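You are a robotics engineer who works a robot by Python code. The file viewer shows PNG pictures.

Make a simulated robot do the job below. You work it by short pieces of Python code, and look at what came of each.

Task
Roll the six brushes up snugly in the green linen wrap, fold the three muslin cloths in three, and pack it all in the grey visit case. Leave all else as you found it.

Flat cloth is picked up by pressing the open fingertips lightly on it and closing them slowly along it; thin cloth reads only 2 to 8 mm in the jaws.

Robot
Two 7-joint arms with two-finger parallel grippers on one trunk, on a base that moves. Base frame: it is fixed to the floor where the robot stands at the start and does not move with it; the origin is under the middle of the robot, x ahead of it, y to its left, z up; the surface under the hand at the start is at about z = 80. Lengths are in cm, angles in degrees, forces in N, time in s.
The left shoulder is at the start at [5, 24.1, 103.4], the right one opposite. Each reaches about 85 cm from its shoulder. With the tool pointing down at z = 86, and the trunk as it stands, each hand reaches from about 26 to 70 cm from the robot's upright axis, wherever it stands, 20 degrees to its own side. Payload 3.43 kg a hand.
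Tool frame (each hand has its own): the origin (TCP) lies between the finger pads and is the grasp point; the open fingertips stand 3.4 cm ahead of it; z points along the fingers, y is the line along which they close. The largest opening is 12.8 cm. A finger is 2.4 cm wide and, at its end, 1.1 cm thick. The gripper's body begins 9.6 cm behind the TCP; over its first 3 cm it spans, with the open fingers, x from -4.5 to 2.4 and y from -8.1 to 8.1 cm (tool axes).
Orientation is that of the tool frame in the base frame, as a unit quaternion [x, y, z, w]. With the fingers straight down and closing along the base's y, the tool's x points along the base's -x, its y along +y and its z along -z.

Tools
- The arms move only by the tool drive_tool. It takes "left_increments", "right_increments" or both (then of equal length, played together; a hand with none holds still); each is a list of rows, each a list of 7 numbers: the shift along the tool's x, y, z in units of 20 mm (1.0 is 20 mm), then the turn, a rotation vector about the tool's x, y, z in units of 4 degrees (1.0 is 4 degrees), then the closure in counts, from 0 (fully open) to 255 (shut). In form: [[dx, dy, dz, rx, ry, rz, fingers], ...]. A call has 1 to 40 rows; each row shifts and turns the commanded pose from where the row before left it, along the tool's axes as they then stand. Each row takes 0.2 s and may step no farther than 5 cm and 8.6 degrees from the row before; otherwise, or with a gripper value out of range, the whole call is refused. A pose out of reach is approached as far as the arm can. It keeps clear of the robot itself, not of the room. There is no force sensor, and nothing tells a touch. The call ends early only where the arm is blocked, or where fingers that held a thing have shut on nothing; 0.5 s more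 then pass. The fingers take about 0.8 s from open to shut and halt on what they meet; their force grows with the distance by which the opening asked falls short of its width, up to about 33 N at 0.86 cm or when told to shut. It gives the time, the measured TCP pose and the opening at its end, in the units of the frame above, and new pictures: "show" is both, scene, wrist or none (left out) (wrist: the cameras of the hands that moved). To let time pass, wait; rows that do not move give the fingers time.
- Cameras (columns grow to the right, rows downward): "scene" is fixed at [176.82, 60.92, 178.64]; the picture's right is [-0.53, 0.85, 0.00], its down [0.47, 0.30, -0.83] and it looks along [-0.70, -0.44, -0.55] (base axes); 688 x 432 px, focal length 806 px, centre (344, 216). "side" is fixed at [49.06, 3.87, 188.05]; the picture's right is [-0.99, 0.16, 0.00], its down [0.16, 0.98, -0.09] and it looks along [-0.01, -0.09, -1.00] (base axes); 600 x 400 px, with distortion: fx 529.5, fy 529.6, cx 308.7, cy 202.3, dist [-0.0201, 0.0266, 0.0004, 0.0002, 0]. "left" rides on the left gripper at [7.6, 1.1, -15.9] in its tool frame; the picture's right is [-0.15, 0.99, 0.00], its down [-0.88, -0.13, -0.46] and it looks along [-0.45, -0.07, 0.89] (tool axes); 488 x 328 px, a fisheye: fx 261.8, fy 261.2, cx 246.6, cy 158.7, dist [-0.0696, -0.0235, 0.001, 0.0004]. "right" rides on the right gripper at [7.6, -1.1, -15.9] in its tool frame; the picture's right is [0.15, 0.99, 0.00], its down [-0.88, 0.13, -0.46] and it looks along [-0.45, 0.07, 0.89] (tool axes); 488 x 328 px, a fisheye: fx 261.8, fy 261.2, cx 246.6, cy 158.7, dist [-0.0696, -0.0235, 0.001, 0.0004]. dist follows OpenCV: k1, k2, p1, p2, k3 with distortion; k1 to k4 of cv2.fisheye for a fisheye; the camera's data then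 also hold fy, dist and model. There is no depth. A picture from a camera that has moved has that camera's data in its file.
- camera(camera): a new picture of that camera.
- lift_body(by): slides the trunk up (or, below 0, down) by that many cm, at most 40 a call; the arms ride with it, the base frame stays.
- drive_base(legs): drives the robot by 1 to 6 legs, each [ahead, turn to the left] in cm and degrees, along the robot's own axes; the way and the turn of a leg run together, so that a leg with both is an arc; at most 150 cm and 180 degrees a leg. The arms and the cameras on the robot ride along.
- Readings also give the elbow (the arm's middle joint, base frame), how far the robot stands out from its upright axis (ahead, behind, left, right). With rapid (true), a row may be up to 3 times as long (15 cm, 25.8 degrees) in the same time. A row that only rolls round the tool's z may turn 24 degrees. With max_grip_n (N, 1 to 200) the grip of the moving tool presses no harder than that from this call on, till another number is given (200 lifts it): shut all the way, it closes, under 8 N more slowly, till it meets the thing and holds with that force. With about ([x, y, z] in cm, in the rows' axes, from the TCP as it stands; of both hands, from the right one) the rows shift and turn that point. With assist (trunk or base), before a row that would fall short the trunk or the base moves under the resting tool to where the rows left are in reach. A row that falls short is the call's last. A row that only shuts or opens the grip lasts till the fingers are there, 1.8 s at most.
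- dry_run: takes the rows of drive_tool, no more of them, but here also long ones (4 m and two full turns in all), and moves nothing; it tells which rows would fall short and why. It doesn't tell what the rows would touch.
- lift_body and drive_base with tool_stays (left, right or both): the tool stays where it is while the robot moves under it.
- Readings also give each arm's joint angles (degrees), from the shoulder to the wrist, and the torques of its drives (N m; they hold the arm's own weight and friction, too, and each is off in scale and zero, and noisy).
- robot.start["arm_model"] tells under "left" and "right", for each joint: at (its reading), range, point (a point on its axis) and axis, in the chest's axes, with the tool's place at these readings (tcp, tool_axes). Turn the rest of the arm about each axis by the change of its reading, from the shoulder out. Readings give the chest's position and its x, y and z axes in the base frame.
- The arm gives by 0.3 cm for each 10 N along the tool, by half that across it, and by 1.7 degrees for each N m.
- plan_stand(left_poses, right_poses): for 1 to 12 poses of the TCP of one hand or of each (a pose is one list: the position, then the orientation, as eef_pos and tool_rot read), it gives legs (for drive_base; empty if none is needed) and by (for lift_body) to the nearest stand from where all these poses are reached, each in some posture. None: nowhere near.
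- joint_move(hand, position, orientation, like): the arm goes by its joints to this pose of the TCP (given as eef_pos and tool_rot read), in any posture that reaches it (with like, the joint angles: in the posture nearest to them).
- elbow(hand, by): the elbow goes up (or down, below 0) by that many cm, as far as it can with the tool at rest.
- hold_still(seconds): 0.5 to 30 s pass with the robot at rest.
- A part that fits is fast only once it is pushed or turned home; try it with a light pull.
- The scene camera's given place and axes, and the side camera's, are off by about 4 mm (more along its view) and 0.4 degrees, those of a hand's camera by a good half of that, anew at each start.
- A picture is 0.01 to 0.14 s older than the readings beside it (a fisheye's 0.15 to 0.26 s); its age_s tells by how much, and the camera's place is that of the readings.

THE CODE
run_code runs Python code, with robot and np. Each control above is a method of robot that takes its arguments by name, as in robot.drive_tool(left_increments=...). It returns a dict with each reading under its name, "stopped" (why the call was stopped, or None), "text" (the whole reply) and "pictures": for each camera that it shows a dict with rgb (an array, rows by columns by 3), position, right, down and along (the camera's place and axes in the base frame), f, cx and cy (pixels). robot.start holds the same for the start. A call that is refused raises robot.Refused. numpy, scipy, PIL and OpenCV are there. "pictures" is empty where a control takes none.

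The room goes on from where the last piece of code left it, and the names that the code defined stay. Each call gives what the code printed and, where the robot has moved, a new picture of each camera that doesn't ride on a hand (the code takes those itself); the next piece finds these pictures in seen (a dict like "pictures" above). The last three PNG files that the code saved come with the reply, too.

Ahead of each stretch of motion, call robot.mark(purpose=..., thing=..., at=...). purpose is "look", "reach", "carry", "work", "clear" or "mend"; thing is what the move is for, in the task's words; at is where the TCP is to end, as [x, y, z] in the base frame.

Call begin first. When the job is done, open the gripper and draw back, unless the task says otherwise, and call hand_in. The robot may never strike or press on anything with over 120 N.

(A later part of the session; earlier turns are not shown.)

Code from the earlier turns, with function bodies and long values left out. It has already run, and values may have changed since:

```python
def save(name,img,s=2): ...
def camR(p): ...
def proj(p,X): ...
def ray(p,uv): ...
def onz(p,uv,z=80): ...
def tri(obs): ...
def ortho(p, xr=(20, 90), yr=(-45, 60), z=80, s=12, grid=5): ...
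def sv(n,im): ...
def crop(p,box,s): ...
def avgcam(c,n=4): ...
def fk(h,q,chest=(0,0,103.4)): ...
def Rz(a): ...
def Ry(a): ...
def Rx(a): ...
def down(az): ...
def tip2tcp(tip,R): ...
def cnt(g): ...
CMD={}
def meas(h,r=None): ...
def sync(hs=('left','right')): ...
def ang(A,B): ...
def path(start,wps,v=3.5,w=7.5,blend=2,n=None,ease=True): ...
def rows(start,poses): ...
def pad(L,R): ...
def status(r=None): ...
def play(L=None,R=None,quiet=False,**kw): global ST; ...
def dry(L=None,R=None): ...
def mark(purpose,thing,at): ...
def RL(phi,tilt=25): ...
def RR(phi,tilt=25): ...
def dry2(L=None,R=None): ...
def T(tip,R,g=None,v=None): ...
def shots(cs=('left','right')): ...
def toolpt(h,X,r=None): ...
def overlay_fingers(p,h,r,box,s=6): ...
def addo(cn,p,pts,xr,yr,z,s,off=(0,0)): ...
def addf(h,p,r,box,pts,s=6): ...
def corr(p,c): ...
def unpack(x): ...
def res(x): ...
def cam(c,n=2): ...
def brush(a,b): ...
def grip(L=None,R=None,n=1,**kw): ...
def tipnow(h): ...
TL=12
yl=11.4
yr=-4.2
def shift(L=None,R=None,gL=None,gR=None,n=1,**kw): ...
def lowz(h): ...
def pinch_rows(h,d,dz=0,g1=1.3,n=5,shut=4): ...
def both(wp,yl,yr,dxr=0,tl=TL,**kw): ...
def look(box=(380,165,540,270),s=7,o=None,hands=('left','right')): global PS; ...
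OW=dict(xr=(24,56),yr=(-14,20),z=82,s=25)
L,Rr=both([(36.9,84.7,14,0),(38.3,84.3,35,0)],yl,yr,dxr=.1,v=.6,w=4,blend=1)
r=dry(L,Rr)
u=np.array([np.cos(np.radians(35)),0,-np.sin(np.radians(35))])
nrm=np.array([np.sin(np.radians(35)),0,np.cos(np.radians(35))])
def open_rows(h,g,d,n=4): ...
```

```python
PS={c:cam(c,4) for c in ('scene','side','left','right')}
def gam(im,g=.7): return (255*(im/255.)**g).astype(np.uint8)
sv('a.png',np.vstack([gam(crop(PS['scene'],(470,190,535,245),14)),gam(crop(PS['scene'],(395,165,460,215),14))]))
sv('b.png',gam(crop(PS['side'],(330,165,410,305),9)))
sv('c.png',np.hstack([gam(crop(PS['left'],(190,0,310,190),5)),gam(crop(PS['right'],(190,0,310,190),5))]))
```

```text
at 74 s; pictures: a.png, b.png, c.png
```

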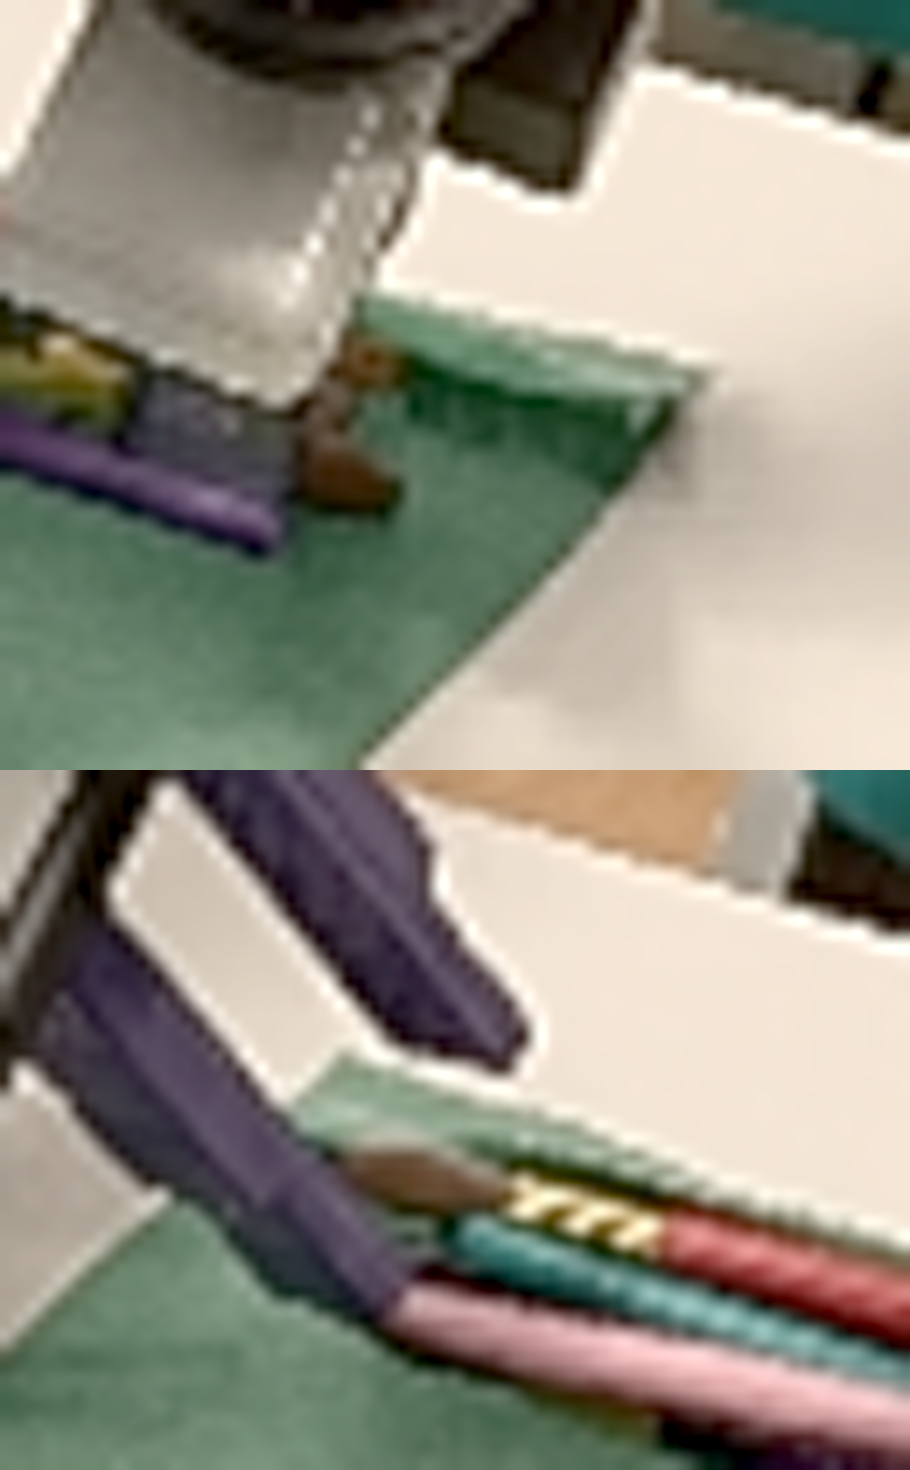

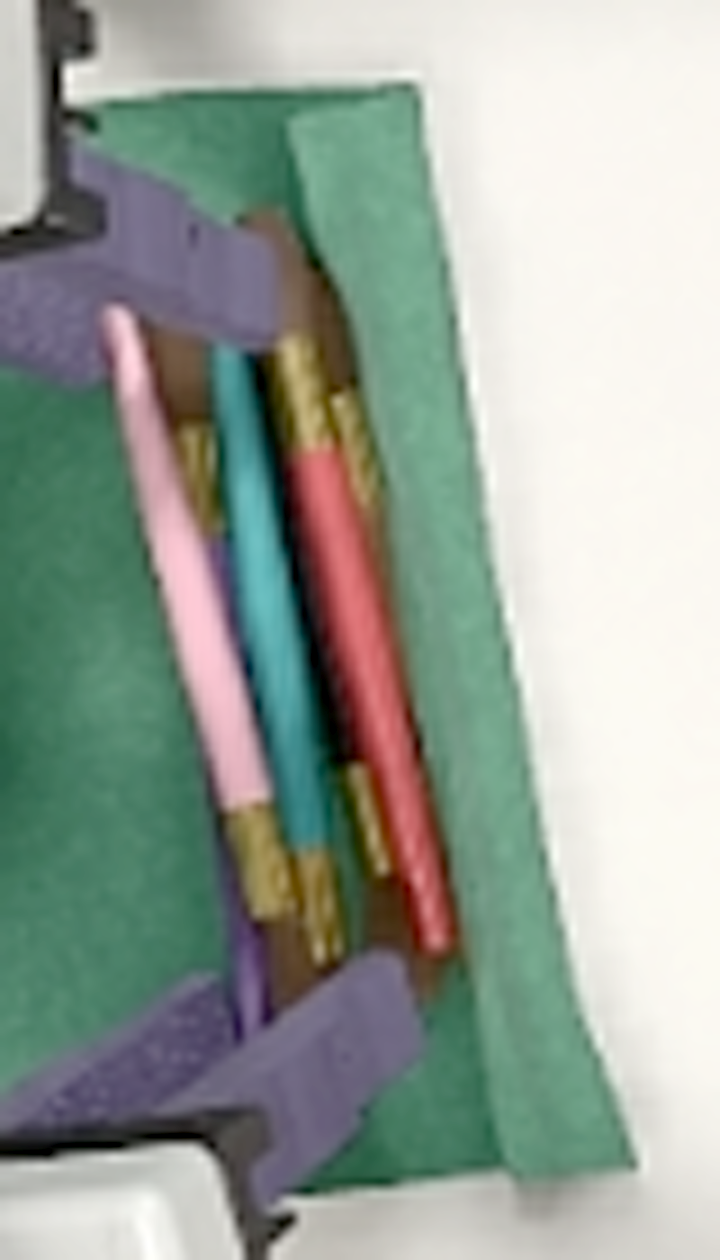

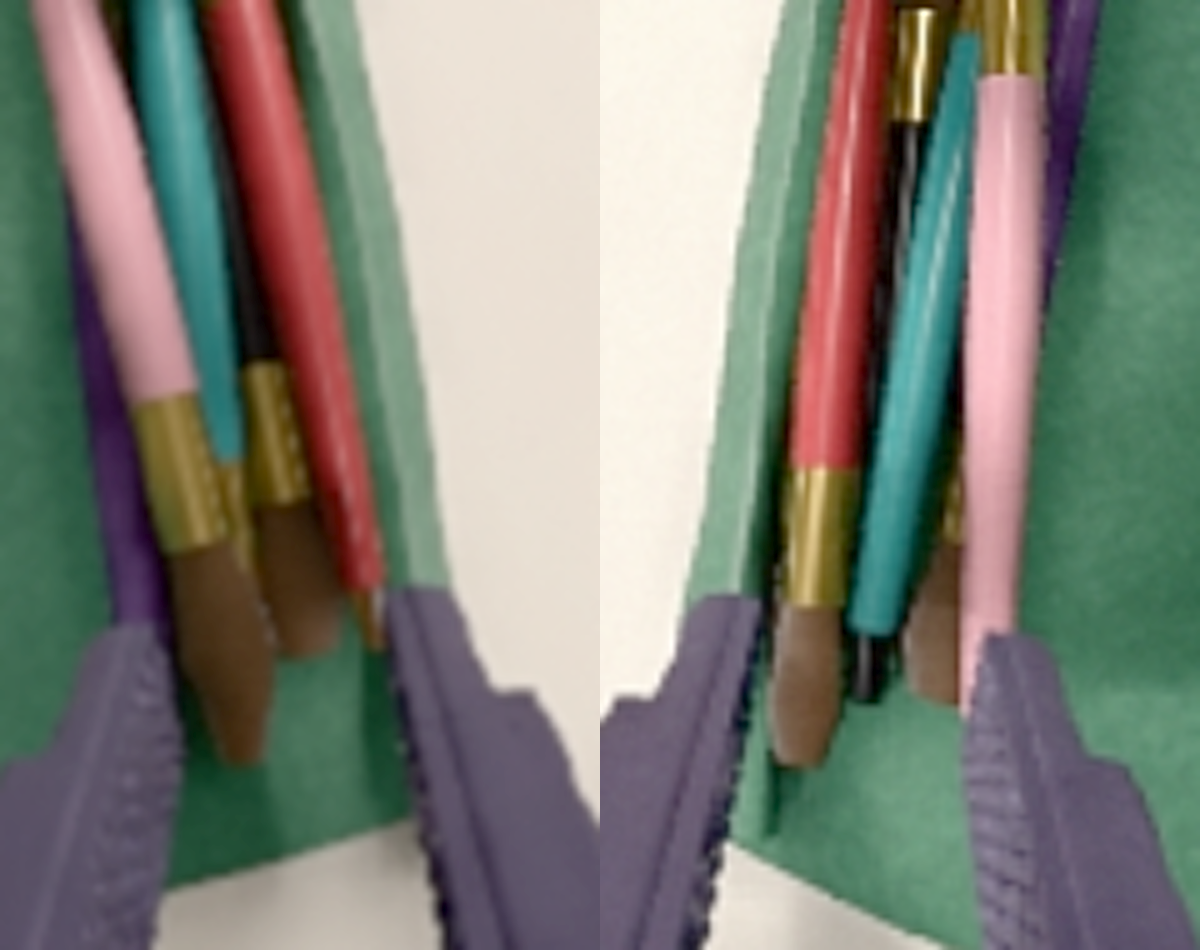

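```python
def uvec(phi): return np.array([np.cos(np.radians(phi)),0,-np.sin(np.radians(phi))])
def F(x,y,z,phi,R,g,v=None,side=1):
    "pose with the pad's tip edge of the +x (side=1) or -x finger at (x,y,z)"
    return T(np.array([x,y,z])-side*uvec(phi)*g/2,R,g,v)
tl_,tr_=tipnow('left'),tipnow('right'); print(tl_+uvec(35)*1.7,tr_+uvec(35)*1.7)
g=3.4
L=path(CMD['left'],[T(tl_+[-.3,0,.2],RL(35,12),g,.3),T(tl_+[-.3,3.9,.5],RL(30,8),g,1.2),F(37.0,15.3,81.0,20,RL(20,5),g,1.2)],blend=1)
Rr=path(CMD['right'],[T(tr_+[-1.2,0,.2],RR(35,12),g,.5),T(tr_+[-1.2,-3.9,.3],RR(30,8),g,1.2),F(37.2,-8.1,81.0,20,RR(20,5),g,1.2)],blend=1)
r=dry(L,Rr)
if 'every row' in r['text']:
    mark('mend','green linen wrap',L[-1][0])
    play(L,Rr)
    look(o=OW)
```

```text
[41.13843834 11.4        82.86185265] [41.32035354 -4.2        82.804495  ]
11 rows; every row is in reach
L pos [36.55 15.59 84.88] err [-0.01 -0.01  0.12] rot err 0.3 gap 3.36 q [111.4, 40.0, -110.6, 105.2, -55.9, 85.4, -30.5] elb [28.5, 42.6, 111.8]
R pos [36.71 -8.37 84.84] err [-0.05  0.03  0.08] rot err 0.4 gap 3.38 q [111.7, 27.7, -110.9, 100.5, -52.0, 80.3, -25.9] elb [31.6, -36.9, 113.2]
t 76.1 stopped None chest [0.0, -0.01, 103.38]
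wall 1 s, rows 11
at 76 s; pictures: scene, side, a.png, b.png, c.png
```

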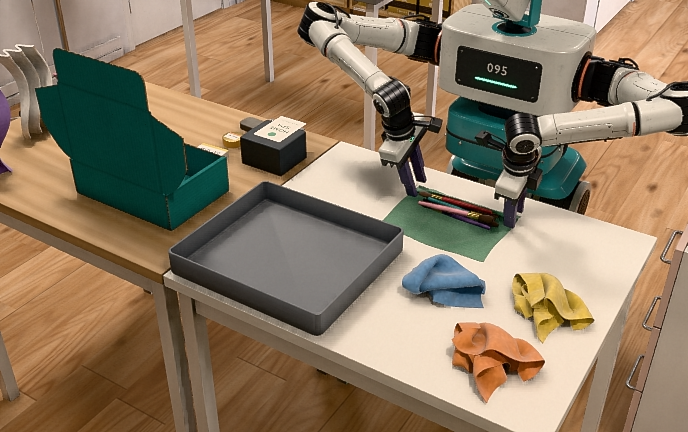

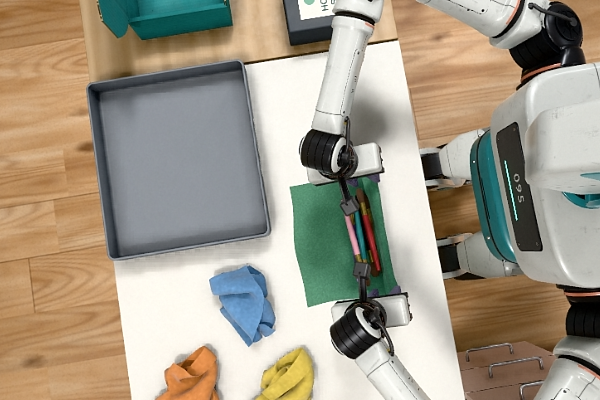

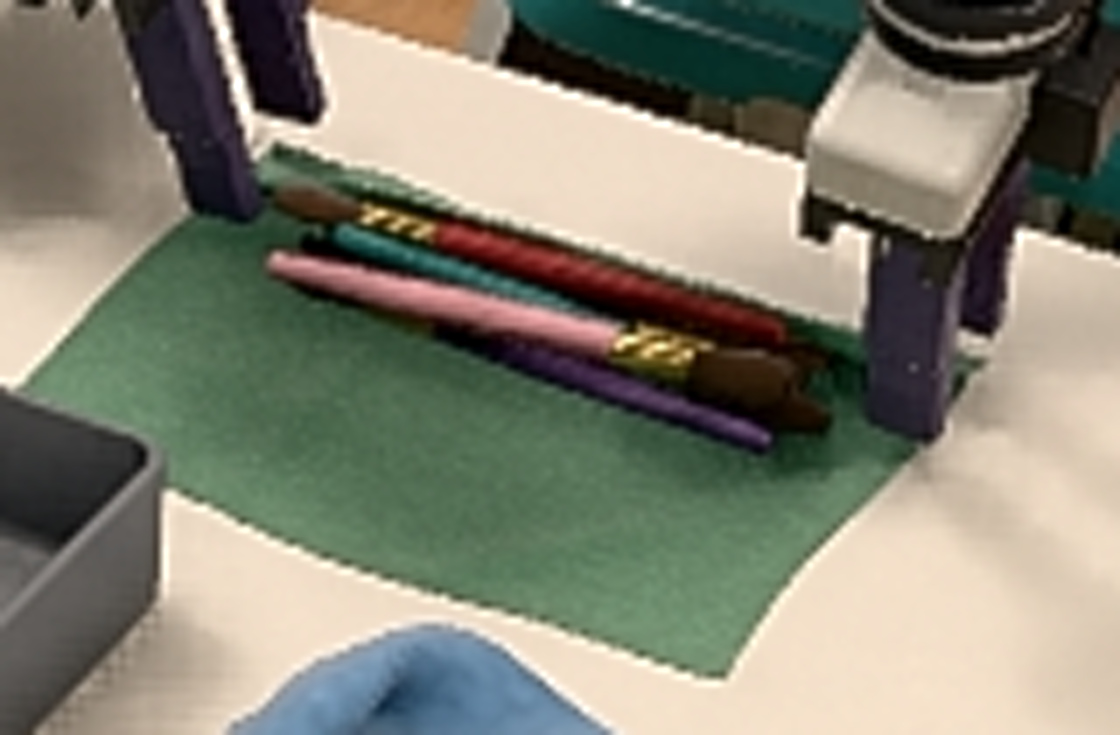

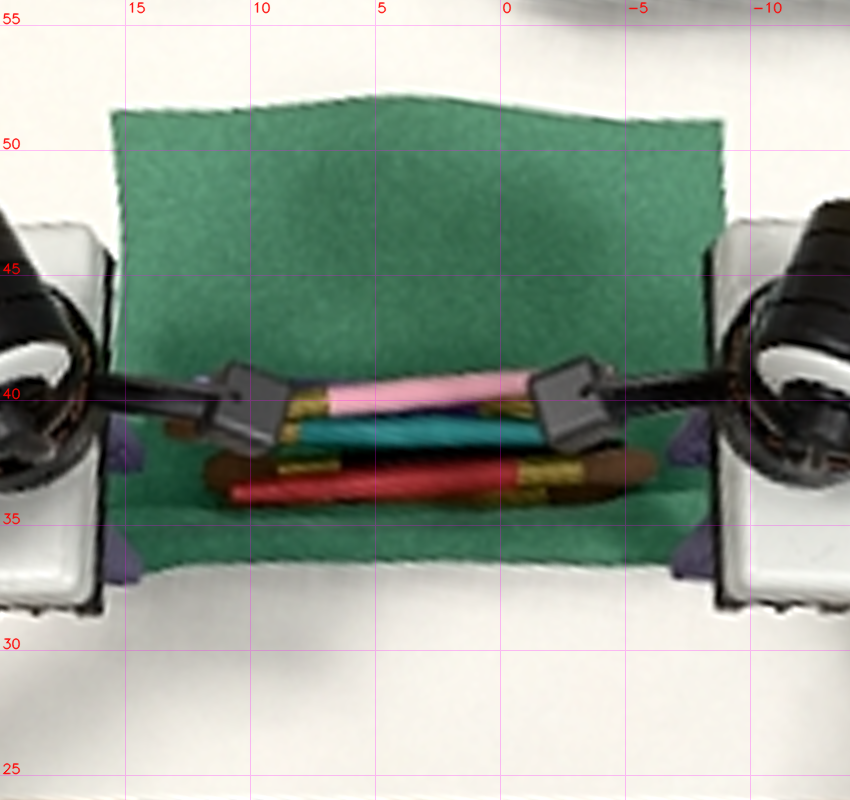

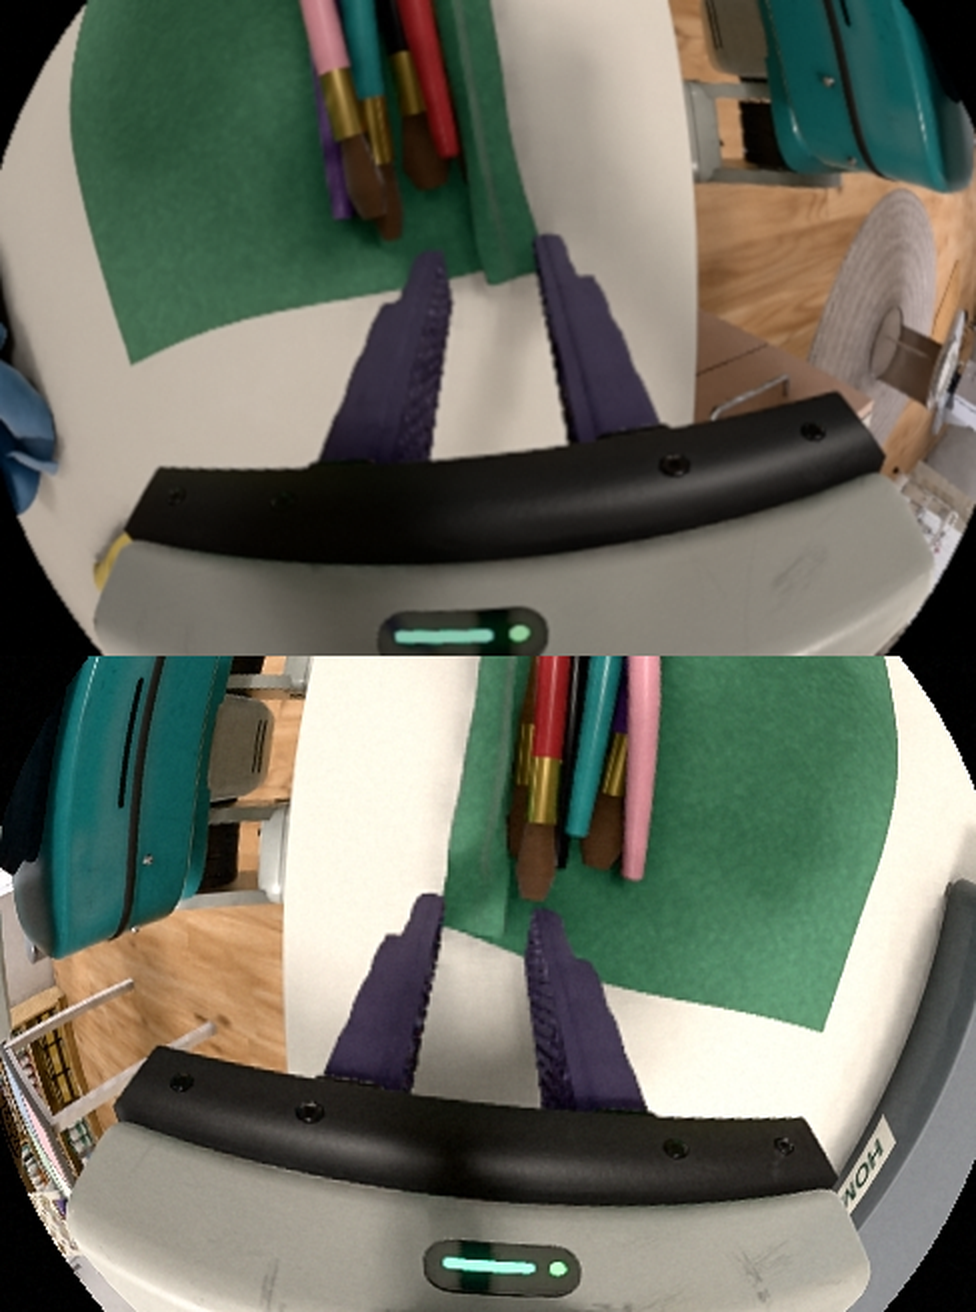

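```python
def o2uv(p,X): return proj(p,X)
print(tri([(PS['left'],(490/2-.5,283/2-.5)),(PS['side'],proj(PS['side'],[35.6,16.1,82]))]))
print(tri([(PS['right'],(503/2-.5,279/2-.5)),(PS['side'],proj(PS['side'],[36.4,-8.2,82]))]))
sv('c.png',np.hstack([gam(crop(PS['left'],(190,40,310,170),6)),gam(crop(PS['right'],(190,40,310,170),6))]))
```

```text
(array([35.46693085, 16.17254805, 81.17298184]), [0.04, 0.04])
(array([36.35009247, -8.19091534, 81.86196091]), [0.04, 0.04])
at 76 s; pictures: c.png
```

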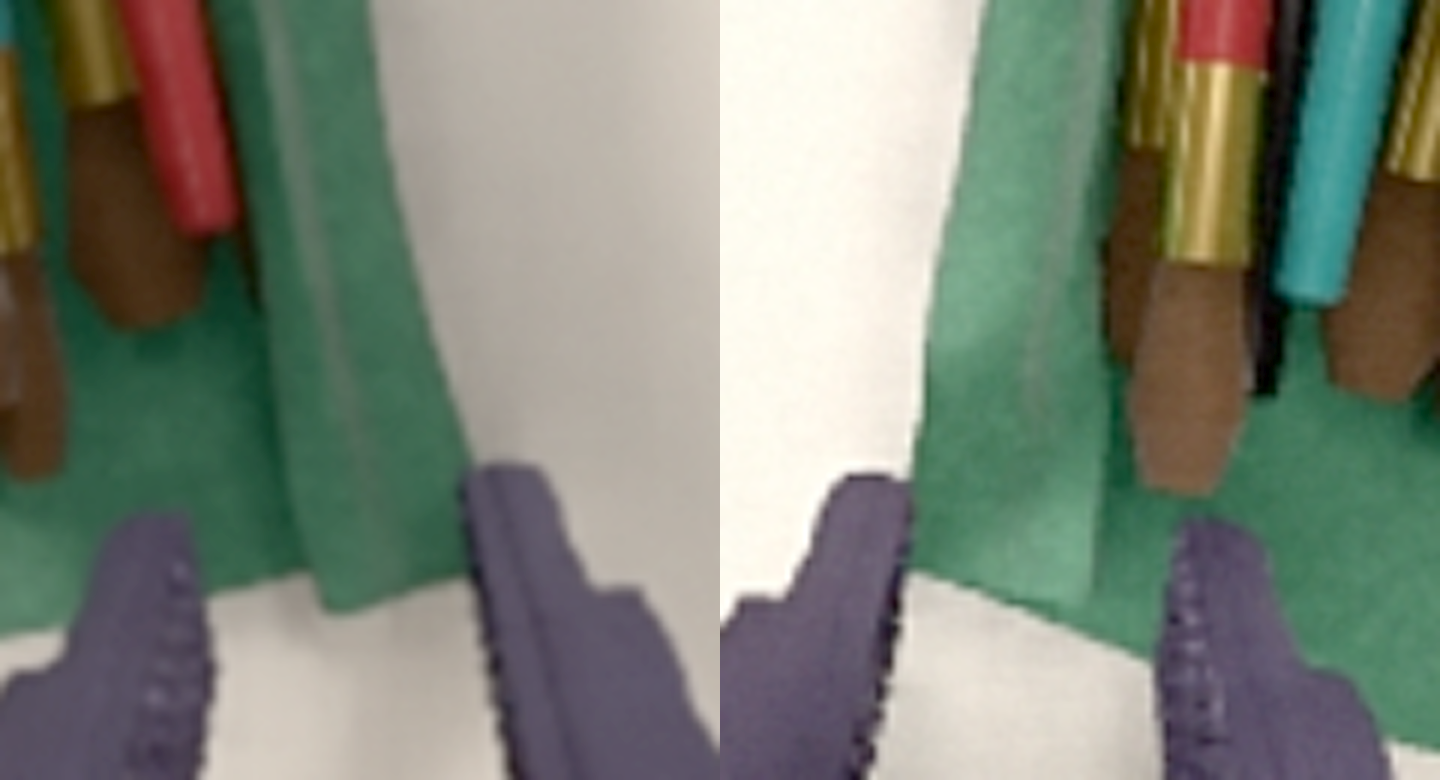

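```python
arc=[(35.5,80.9),(34.7,81.4),(33.8,81.9),(32.6,81.8),(31.0,81.2),(29.2,80.9)]
L=path(CMD['left'],[F(x-.1,15.3,z,20,RL(20,5),3.4) for x,z in arc],v=.7,blend=1)
Rr=path(CMD['right'],[F(x+.3,-8.0,z+.1,20,RR(20,5),3.4) for x,z in arc],v=.7,blend=1,n=len(L))
r=dry(L,Rr)
if 'every row' in r['text']:
    mark('mend','green linen wrap',L[-1][0])
    play(L,Rr)
    look(o=OW)
```

```text
13 rows; every row is in reach
L pos [28.62 15.54 84.7 ] err [-0.04 -0.06  0.04] rot err 0.3 gap 3.36 q [114.6, 46.3, -111.0, 123.3, -56.4, 80.4, -20.0] elb [26.0, 45.2, 112.2]
R pos [29.04 -8.27 84.87] err [-0.02  0.03  0.11] rot err 0.4 gap 3.38 q [115.5, 31.5, -111.0, 117.6, -52.1, 73.5, -15.1] elb [30.0, -38.7, 114.5]
t 79.1 stopped None chest [0.0, -0.0, 103.38]
wall 16 s, rows 13
at 79 s; pictures: scene, side, a.png, b.png, c.png
```

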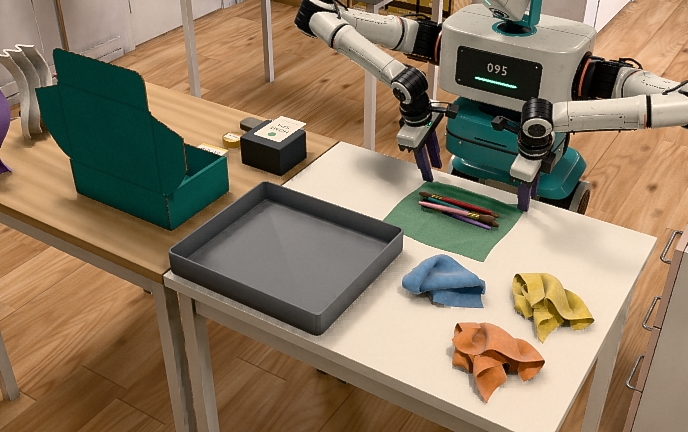

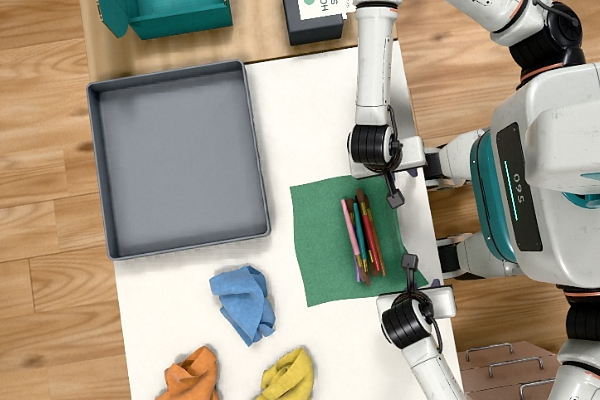

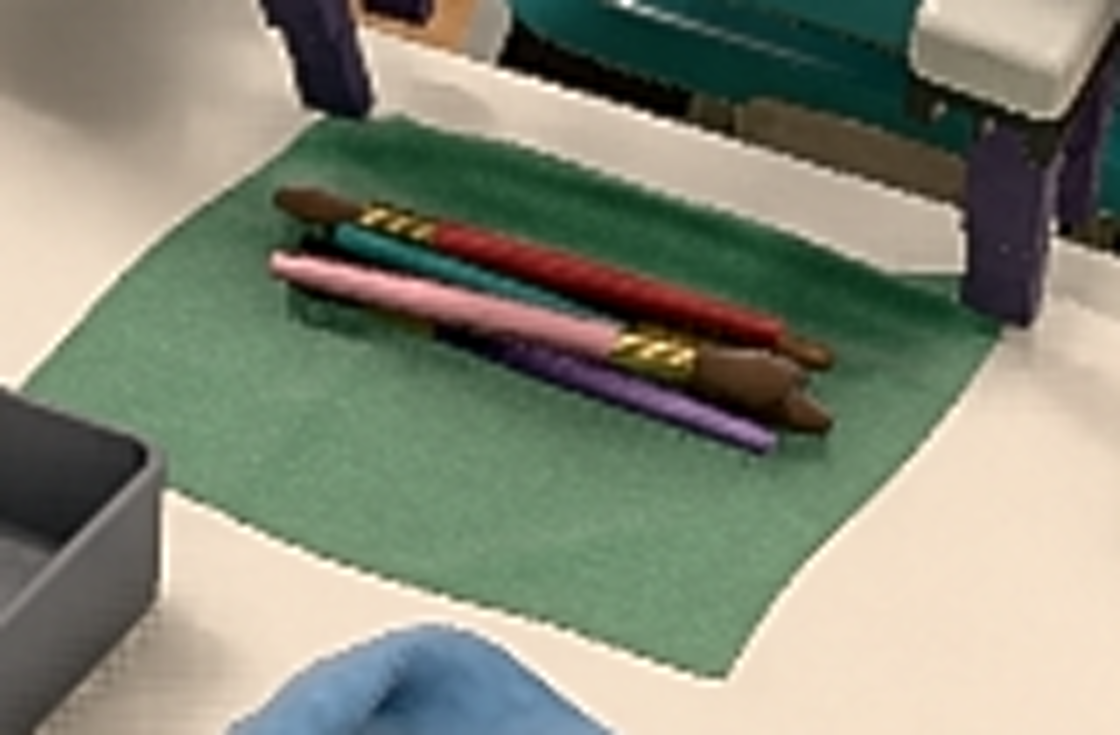

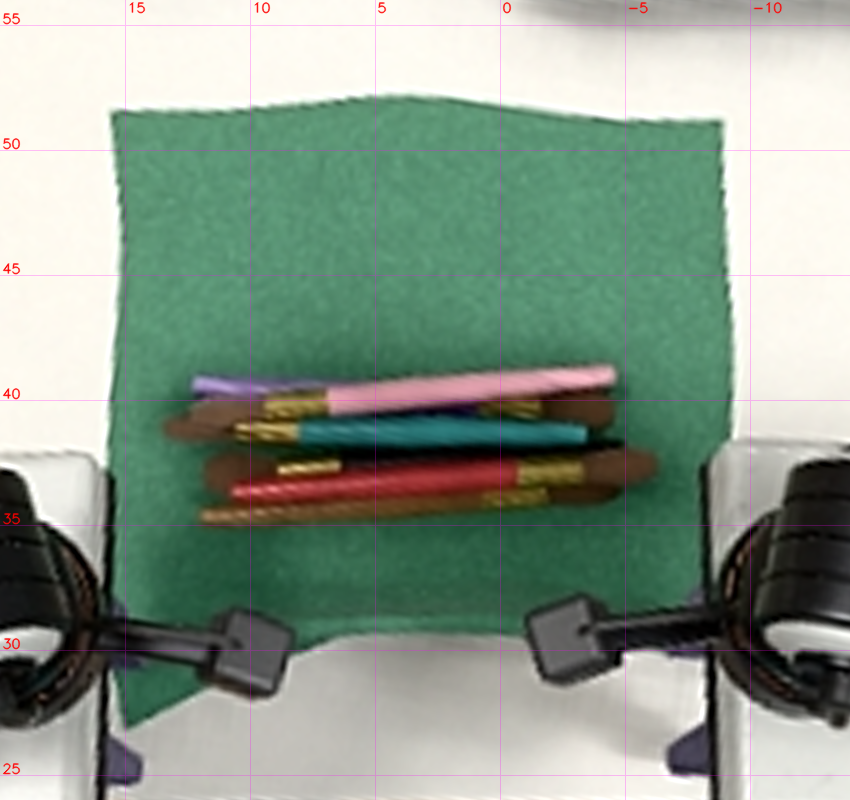

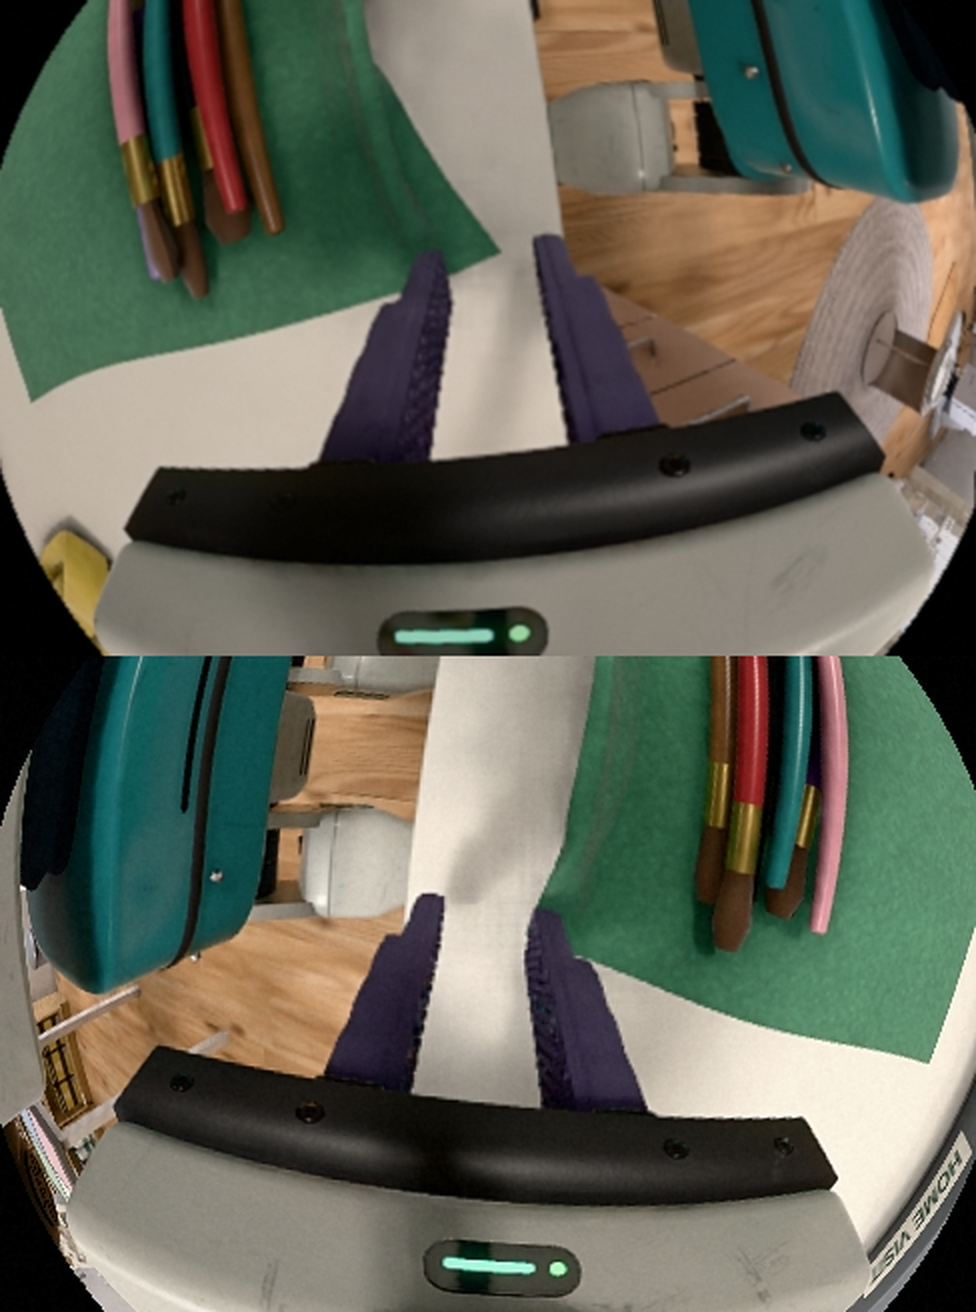

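```python
mark('clear','green linen wrap',CMD['left'][0]+[0,0,10])
ST=robot.lift_body(by=10); sync(); status()
def diag(az,tilt=8): return Rz(az)@Ry(-tilt)@down(0)   # camera side at az, wrist leaning away from the camera side
L=path(CMD['left'],[T((48.5,19,88),diag(315),3.5)])
Rr=path(CMD['right'],[T((38.4,3.6,86),down(91),8.0)],n=len(L))
r=dry(L,Rr)
if 'every row' in r['text']:
    mark('reach','six brushes',Rr[-1][0])
    play(L,Rr)
    look(o=OW)
```

```text
L pos [28.63 15.59 94.66] err [0. 0. 0.] rot err 0.0 gap 3.36 q [114.8, 46.3, -111.3, 123.3, -56.3, 80.3, -20.2] elb [26.0, 45.2, 122.3]
R pos [29.06 -8.28 94.79] err [0. 0. 0.] rot err 0.0 gap 3.38 q [115.9, 31.2, -111.8, 117.5, -51.8, 73.0, -15.6] elb [30.0, -38.6, 124.8]
t 80.8 stopped None chest [0.01, -0.0, 113.42]
9 rows; every row is in reach
L pos [48.15 19.21 91.49] err [-0.02 -0.12  0.12] rot err 0.3 gap 3.36 q [114.2, 43.0, -119.1, 103.7, -77.0, 66.6, 9.7] elb [27.2, 44.0, 122.3]
R pos [38.39  3.6  89.39] err [-0.01  0.   -0.01] rot err 0.5 gap 7.85 q [112.6, 2.5, -114.4, 96.9, -68.3, 66.1, -6.7] elb [34.0, -23.7, 124.6]
t 83.1 stopped None chest [0.0, -0.01, 113.43]
wall 2 s, rows 9
at 83 s; pictures: scene, side, a.png, b.png, c.png
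```

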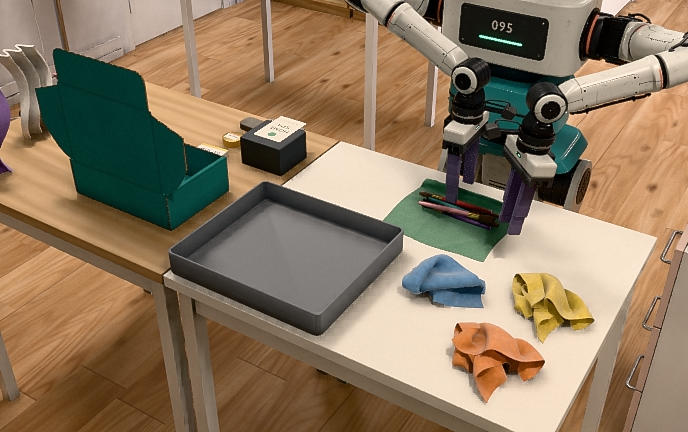

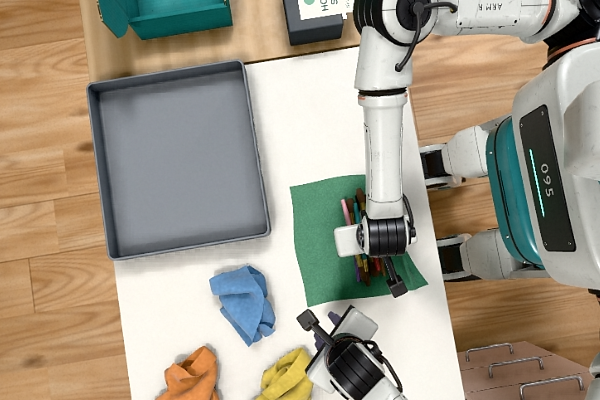

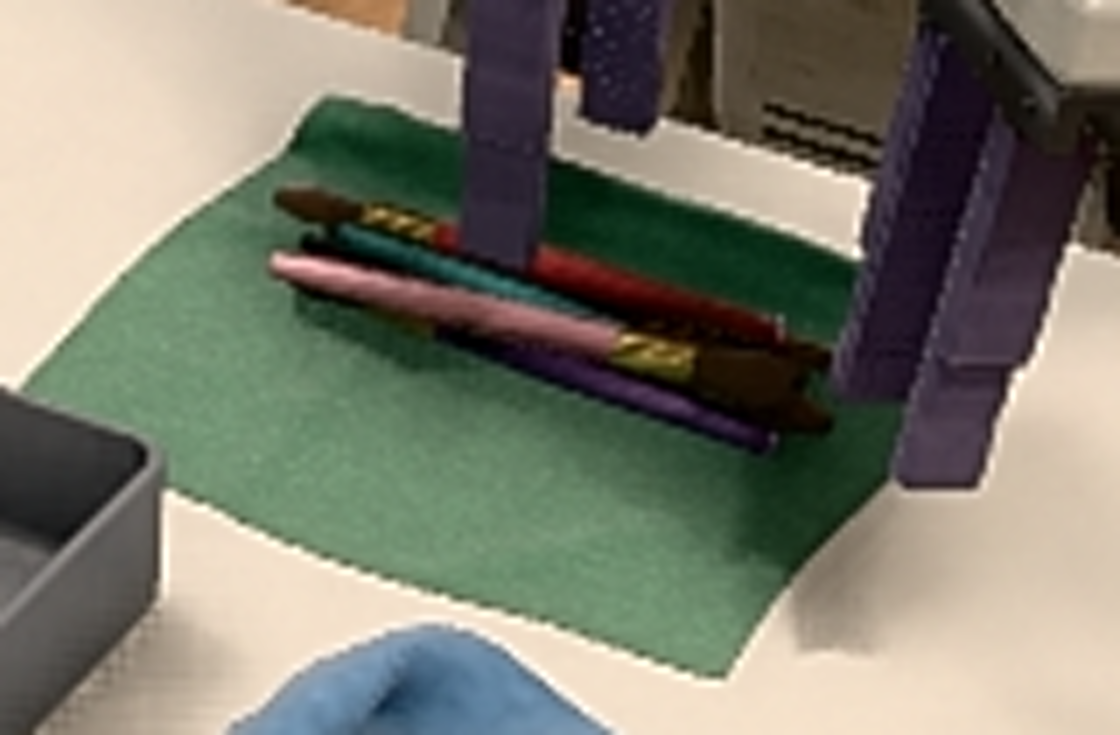

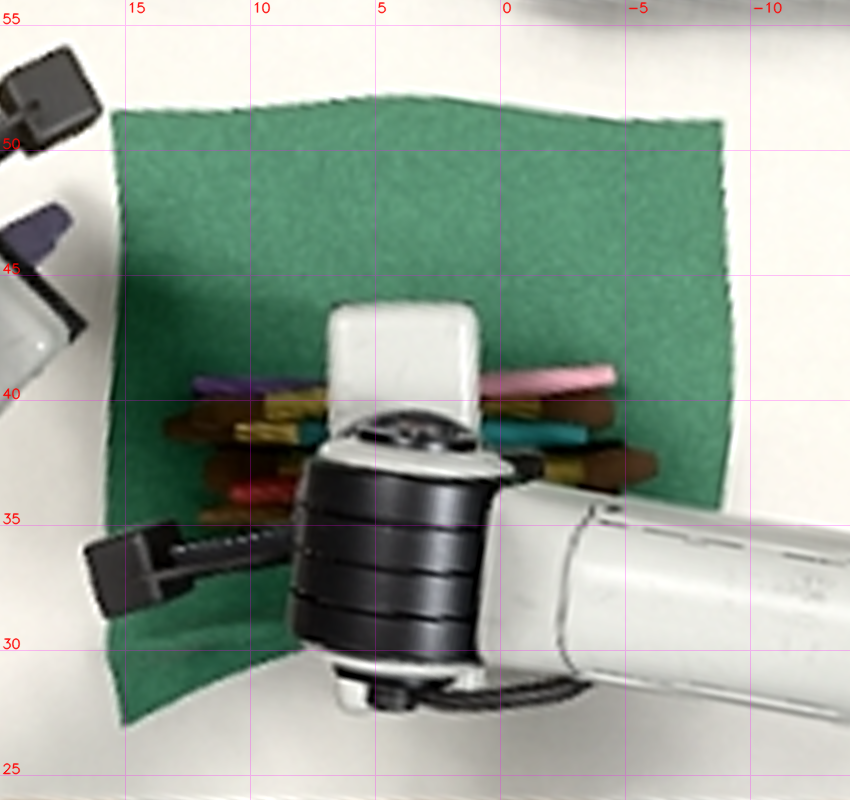

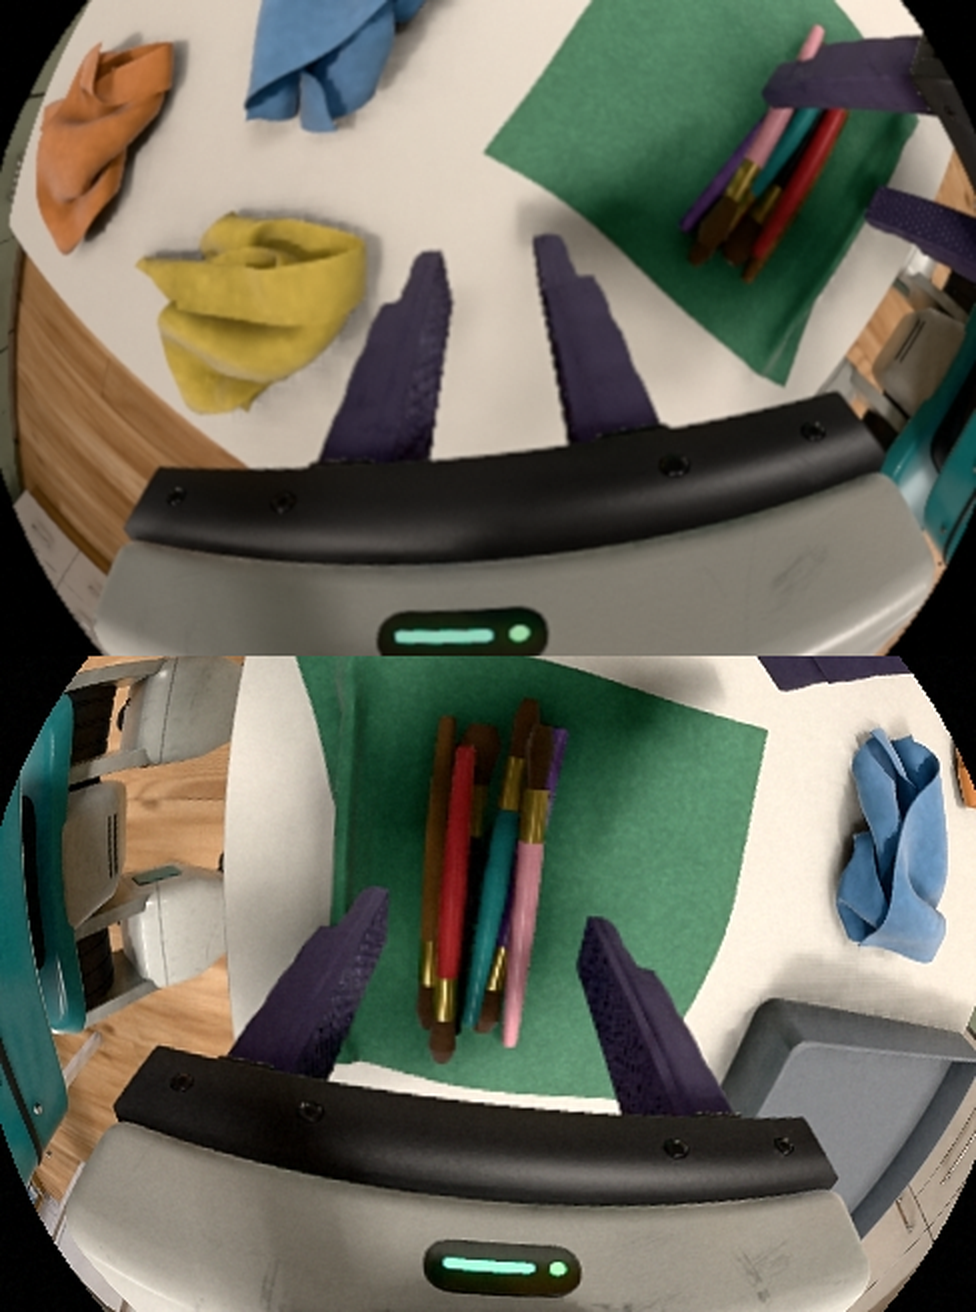

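```python
Rr=path(CMD['right'],[T((38.3,3.6,80.65),down(91),7.0,1.8)])
mark('reach','six brushes',Rr[-1][0])
play(None,Rr,quiet=True)
mark('work','six brushes',CMD['right'][0]+[.6,0,0])
p,Rm,g0=CMD['right']
play(None,[(p+[.6*min(i,6)/6,0,0],Rm,max(3.3,6.2-.5*i)) for i in range(10)],max_grip_n=8)
look(o=OW,hands=('right',))
```

```text
L pos [48.11 19.21 91.51] err [-0.06 -0.12  0.14] rot err 0.3 gap 3.36 q [114.2, 43.0, -119.2, 103.8, -77.0, 66.5, 9.8] elb [27.2, 44.0, 122.4]
R pos [38.89  3.62 84.09] err [-0.01  0.02  0.04] rot err 0.3 gap 5.08 q [107.8, 0.1, -119.6, 95.0, -72.6, 60.5, -5.7] elb [34.8, -22.4, 122.0]
t 102.1 stopped None chest [0.0, 0.0, 113.48]
wall 36 s, rows 10
at 103 s; pictures: scene, side, a.png, b.png, c.png
```

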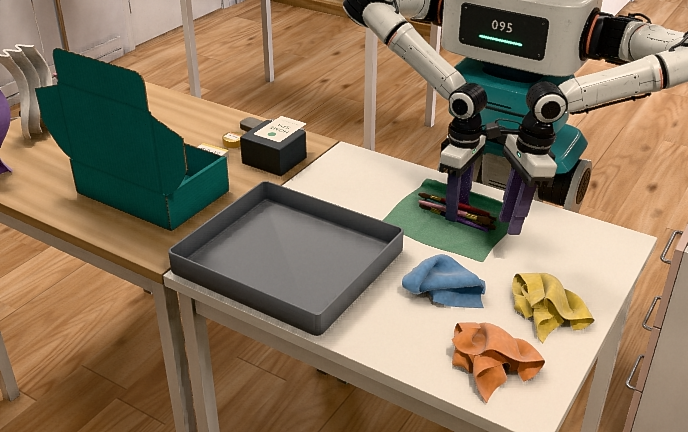

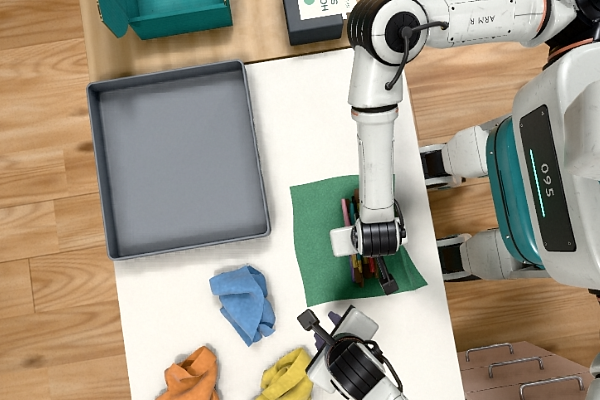

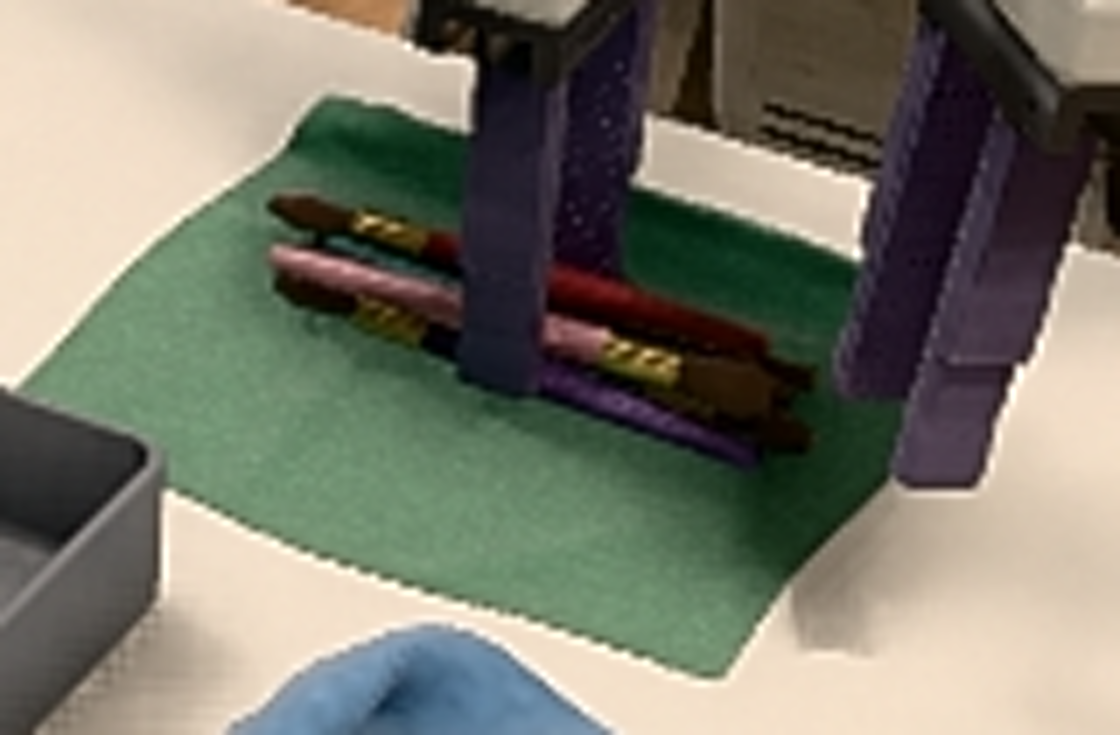

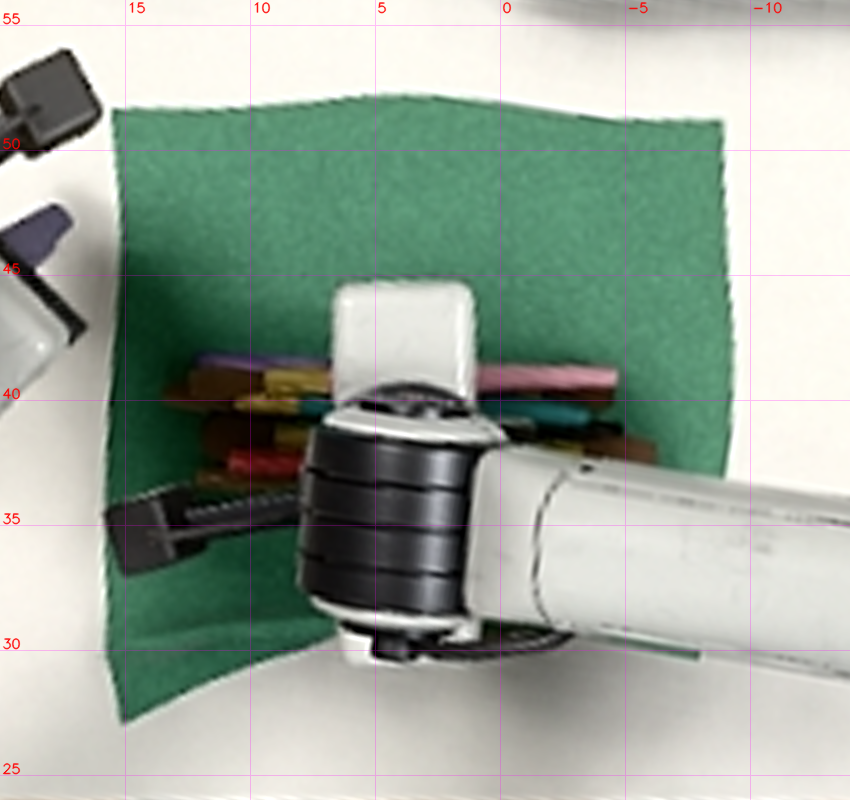

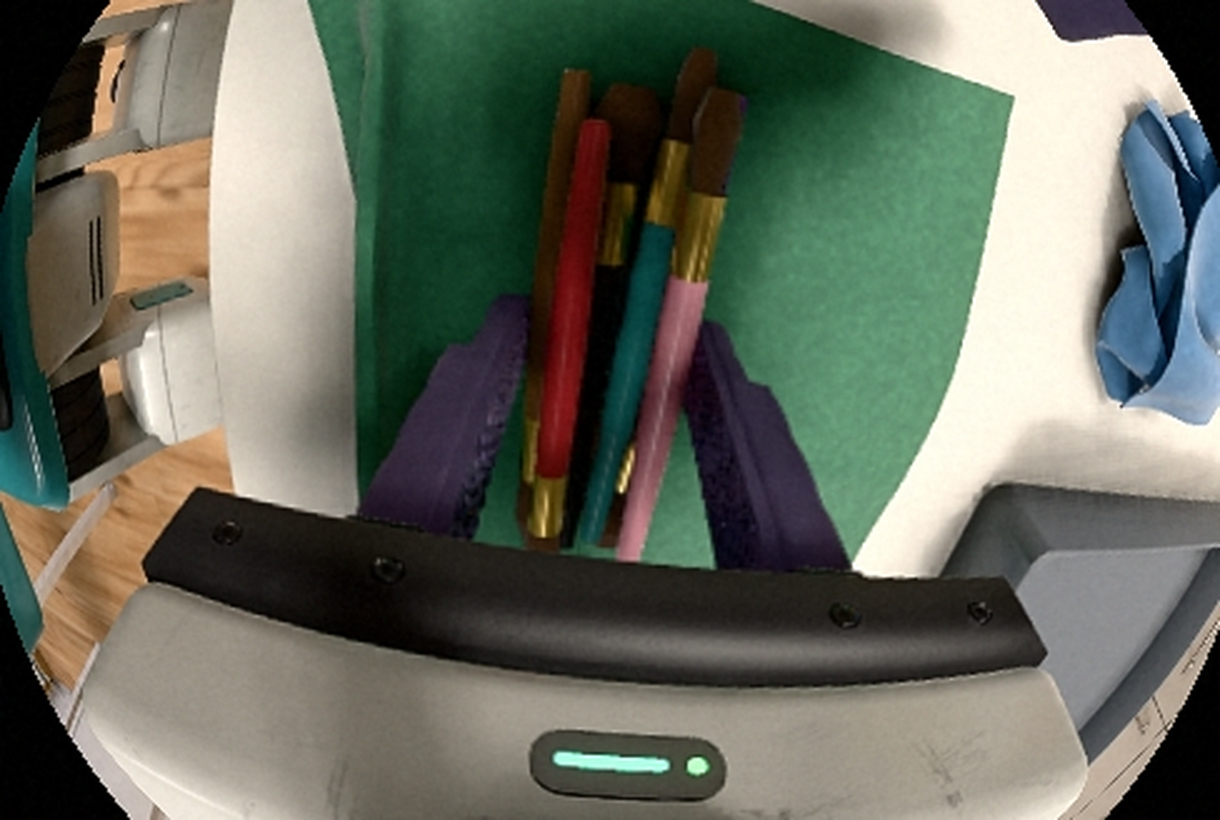

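```python
grip(R=3.6,max_grip_n=22)
look(o=OW,hands=('right',))
```

```text
L pos [48.12 19.21 91.51] err [-0.05 -0.12  0.14] rot err 0.3 gap 3.36 q [114.2, 43.0, -119.2, 103.8, -77.0, 66.5, 9.8] elb [27.2, 44.0, 122.4]
R pos [38.9   3.62 84.1 ] err [-0.    0.02  0.05] rot err 0.3 gap 4.98 q [107.8, 0.1, -119.6, 95.1, -72.7, 60.5, -5.6] elb [34.8, -22.5, 122.0]
t 110.0 stopped None chest [0.0, 0.0, 113.48]
wall 13 s, rows 1
at 111 s; pictures: scene, side, a.png, b.png, c.png
```

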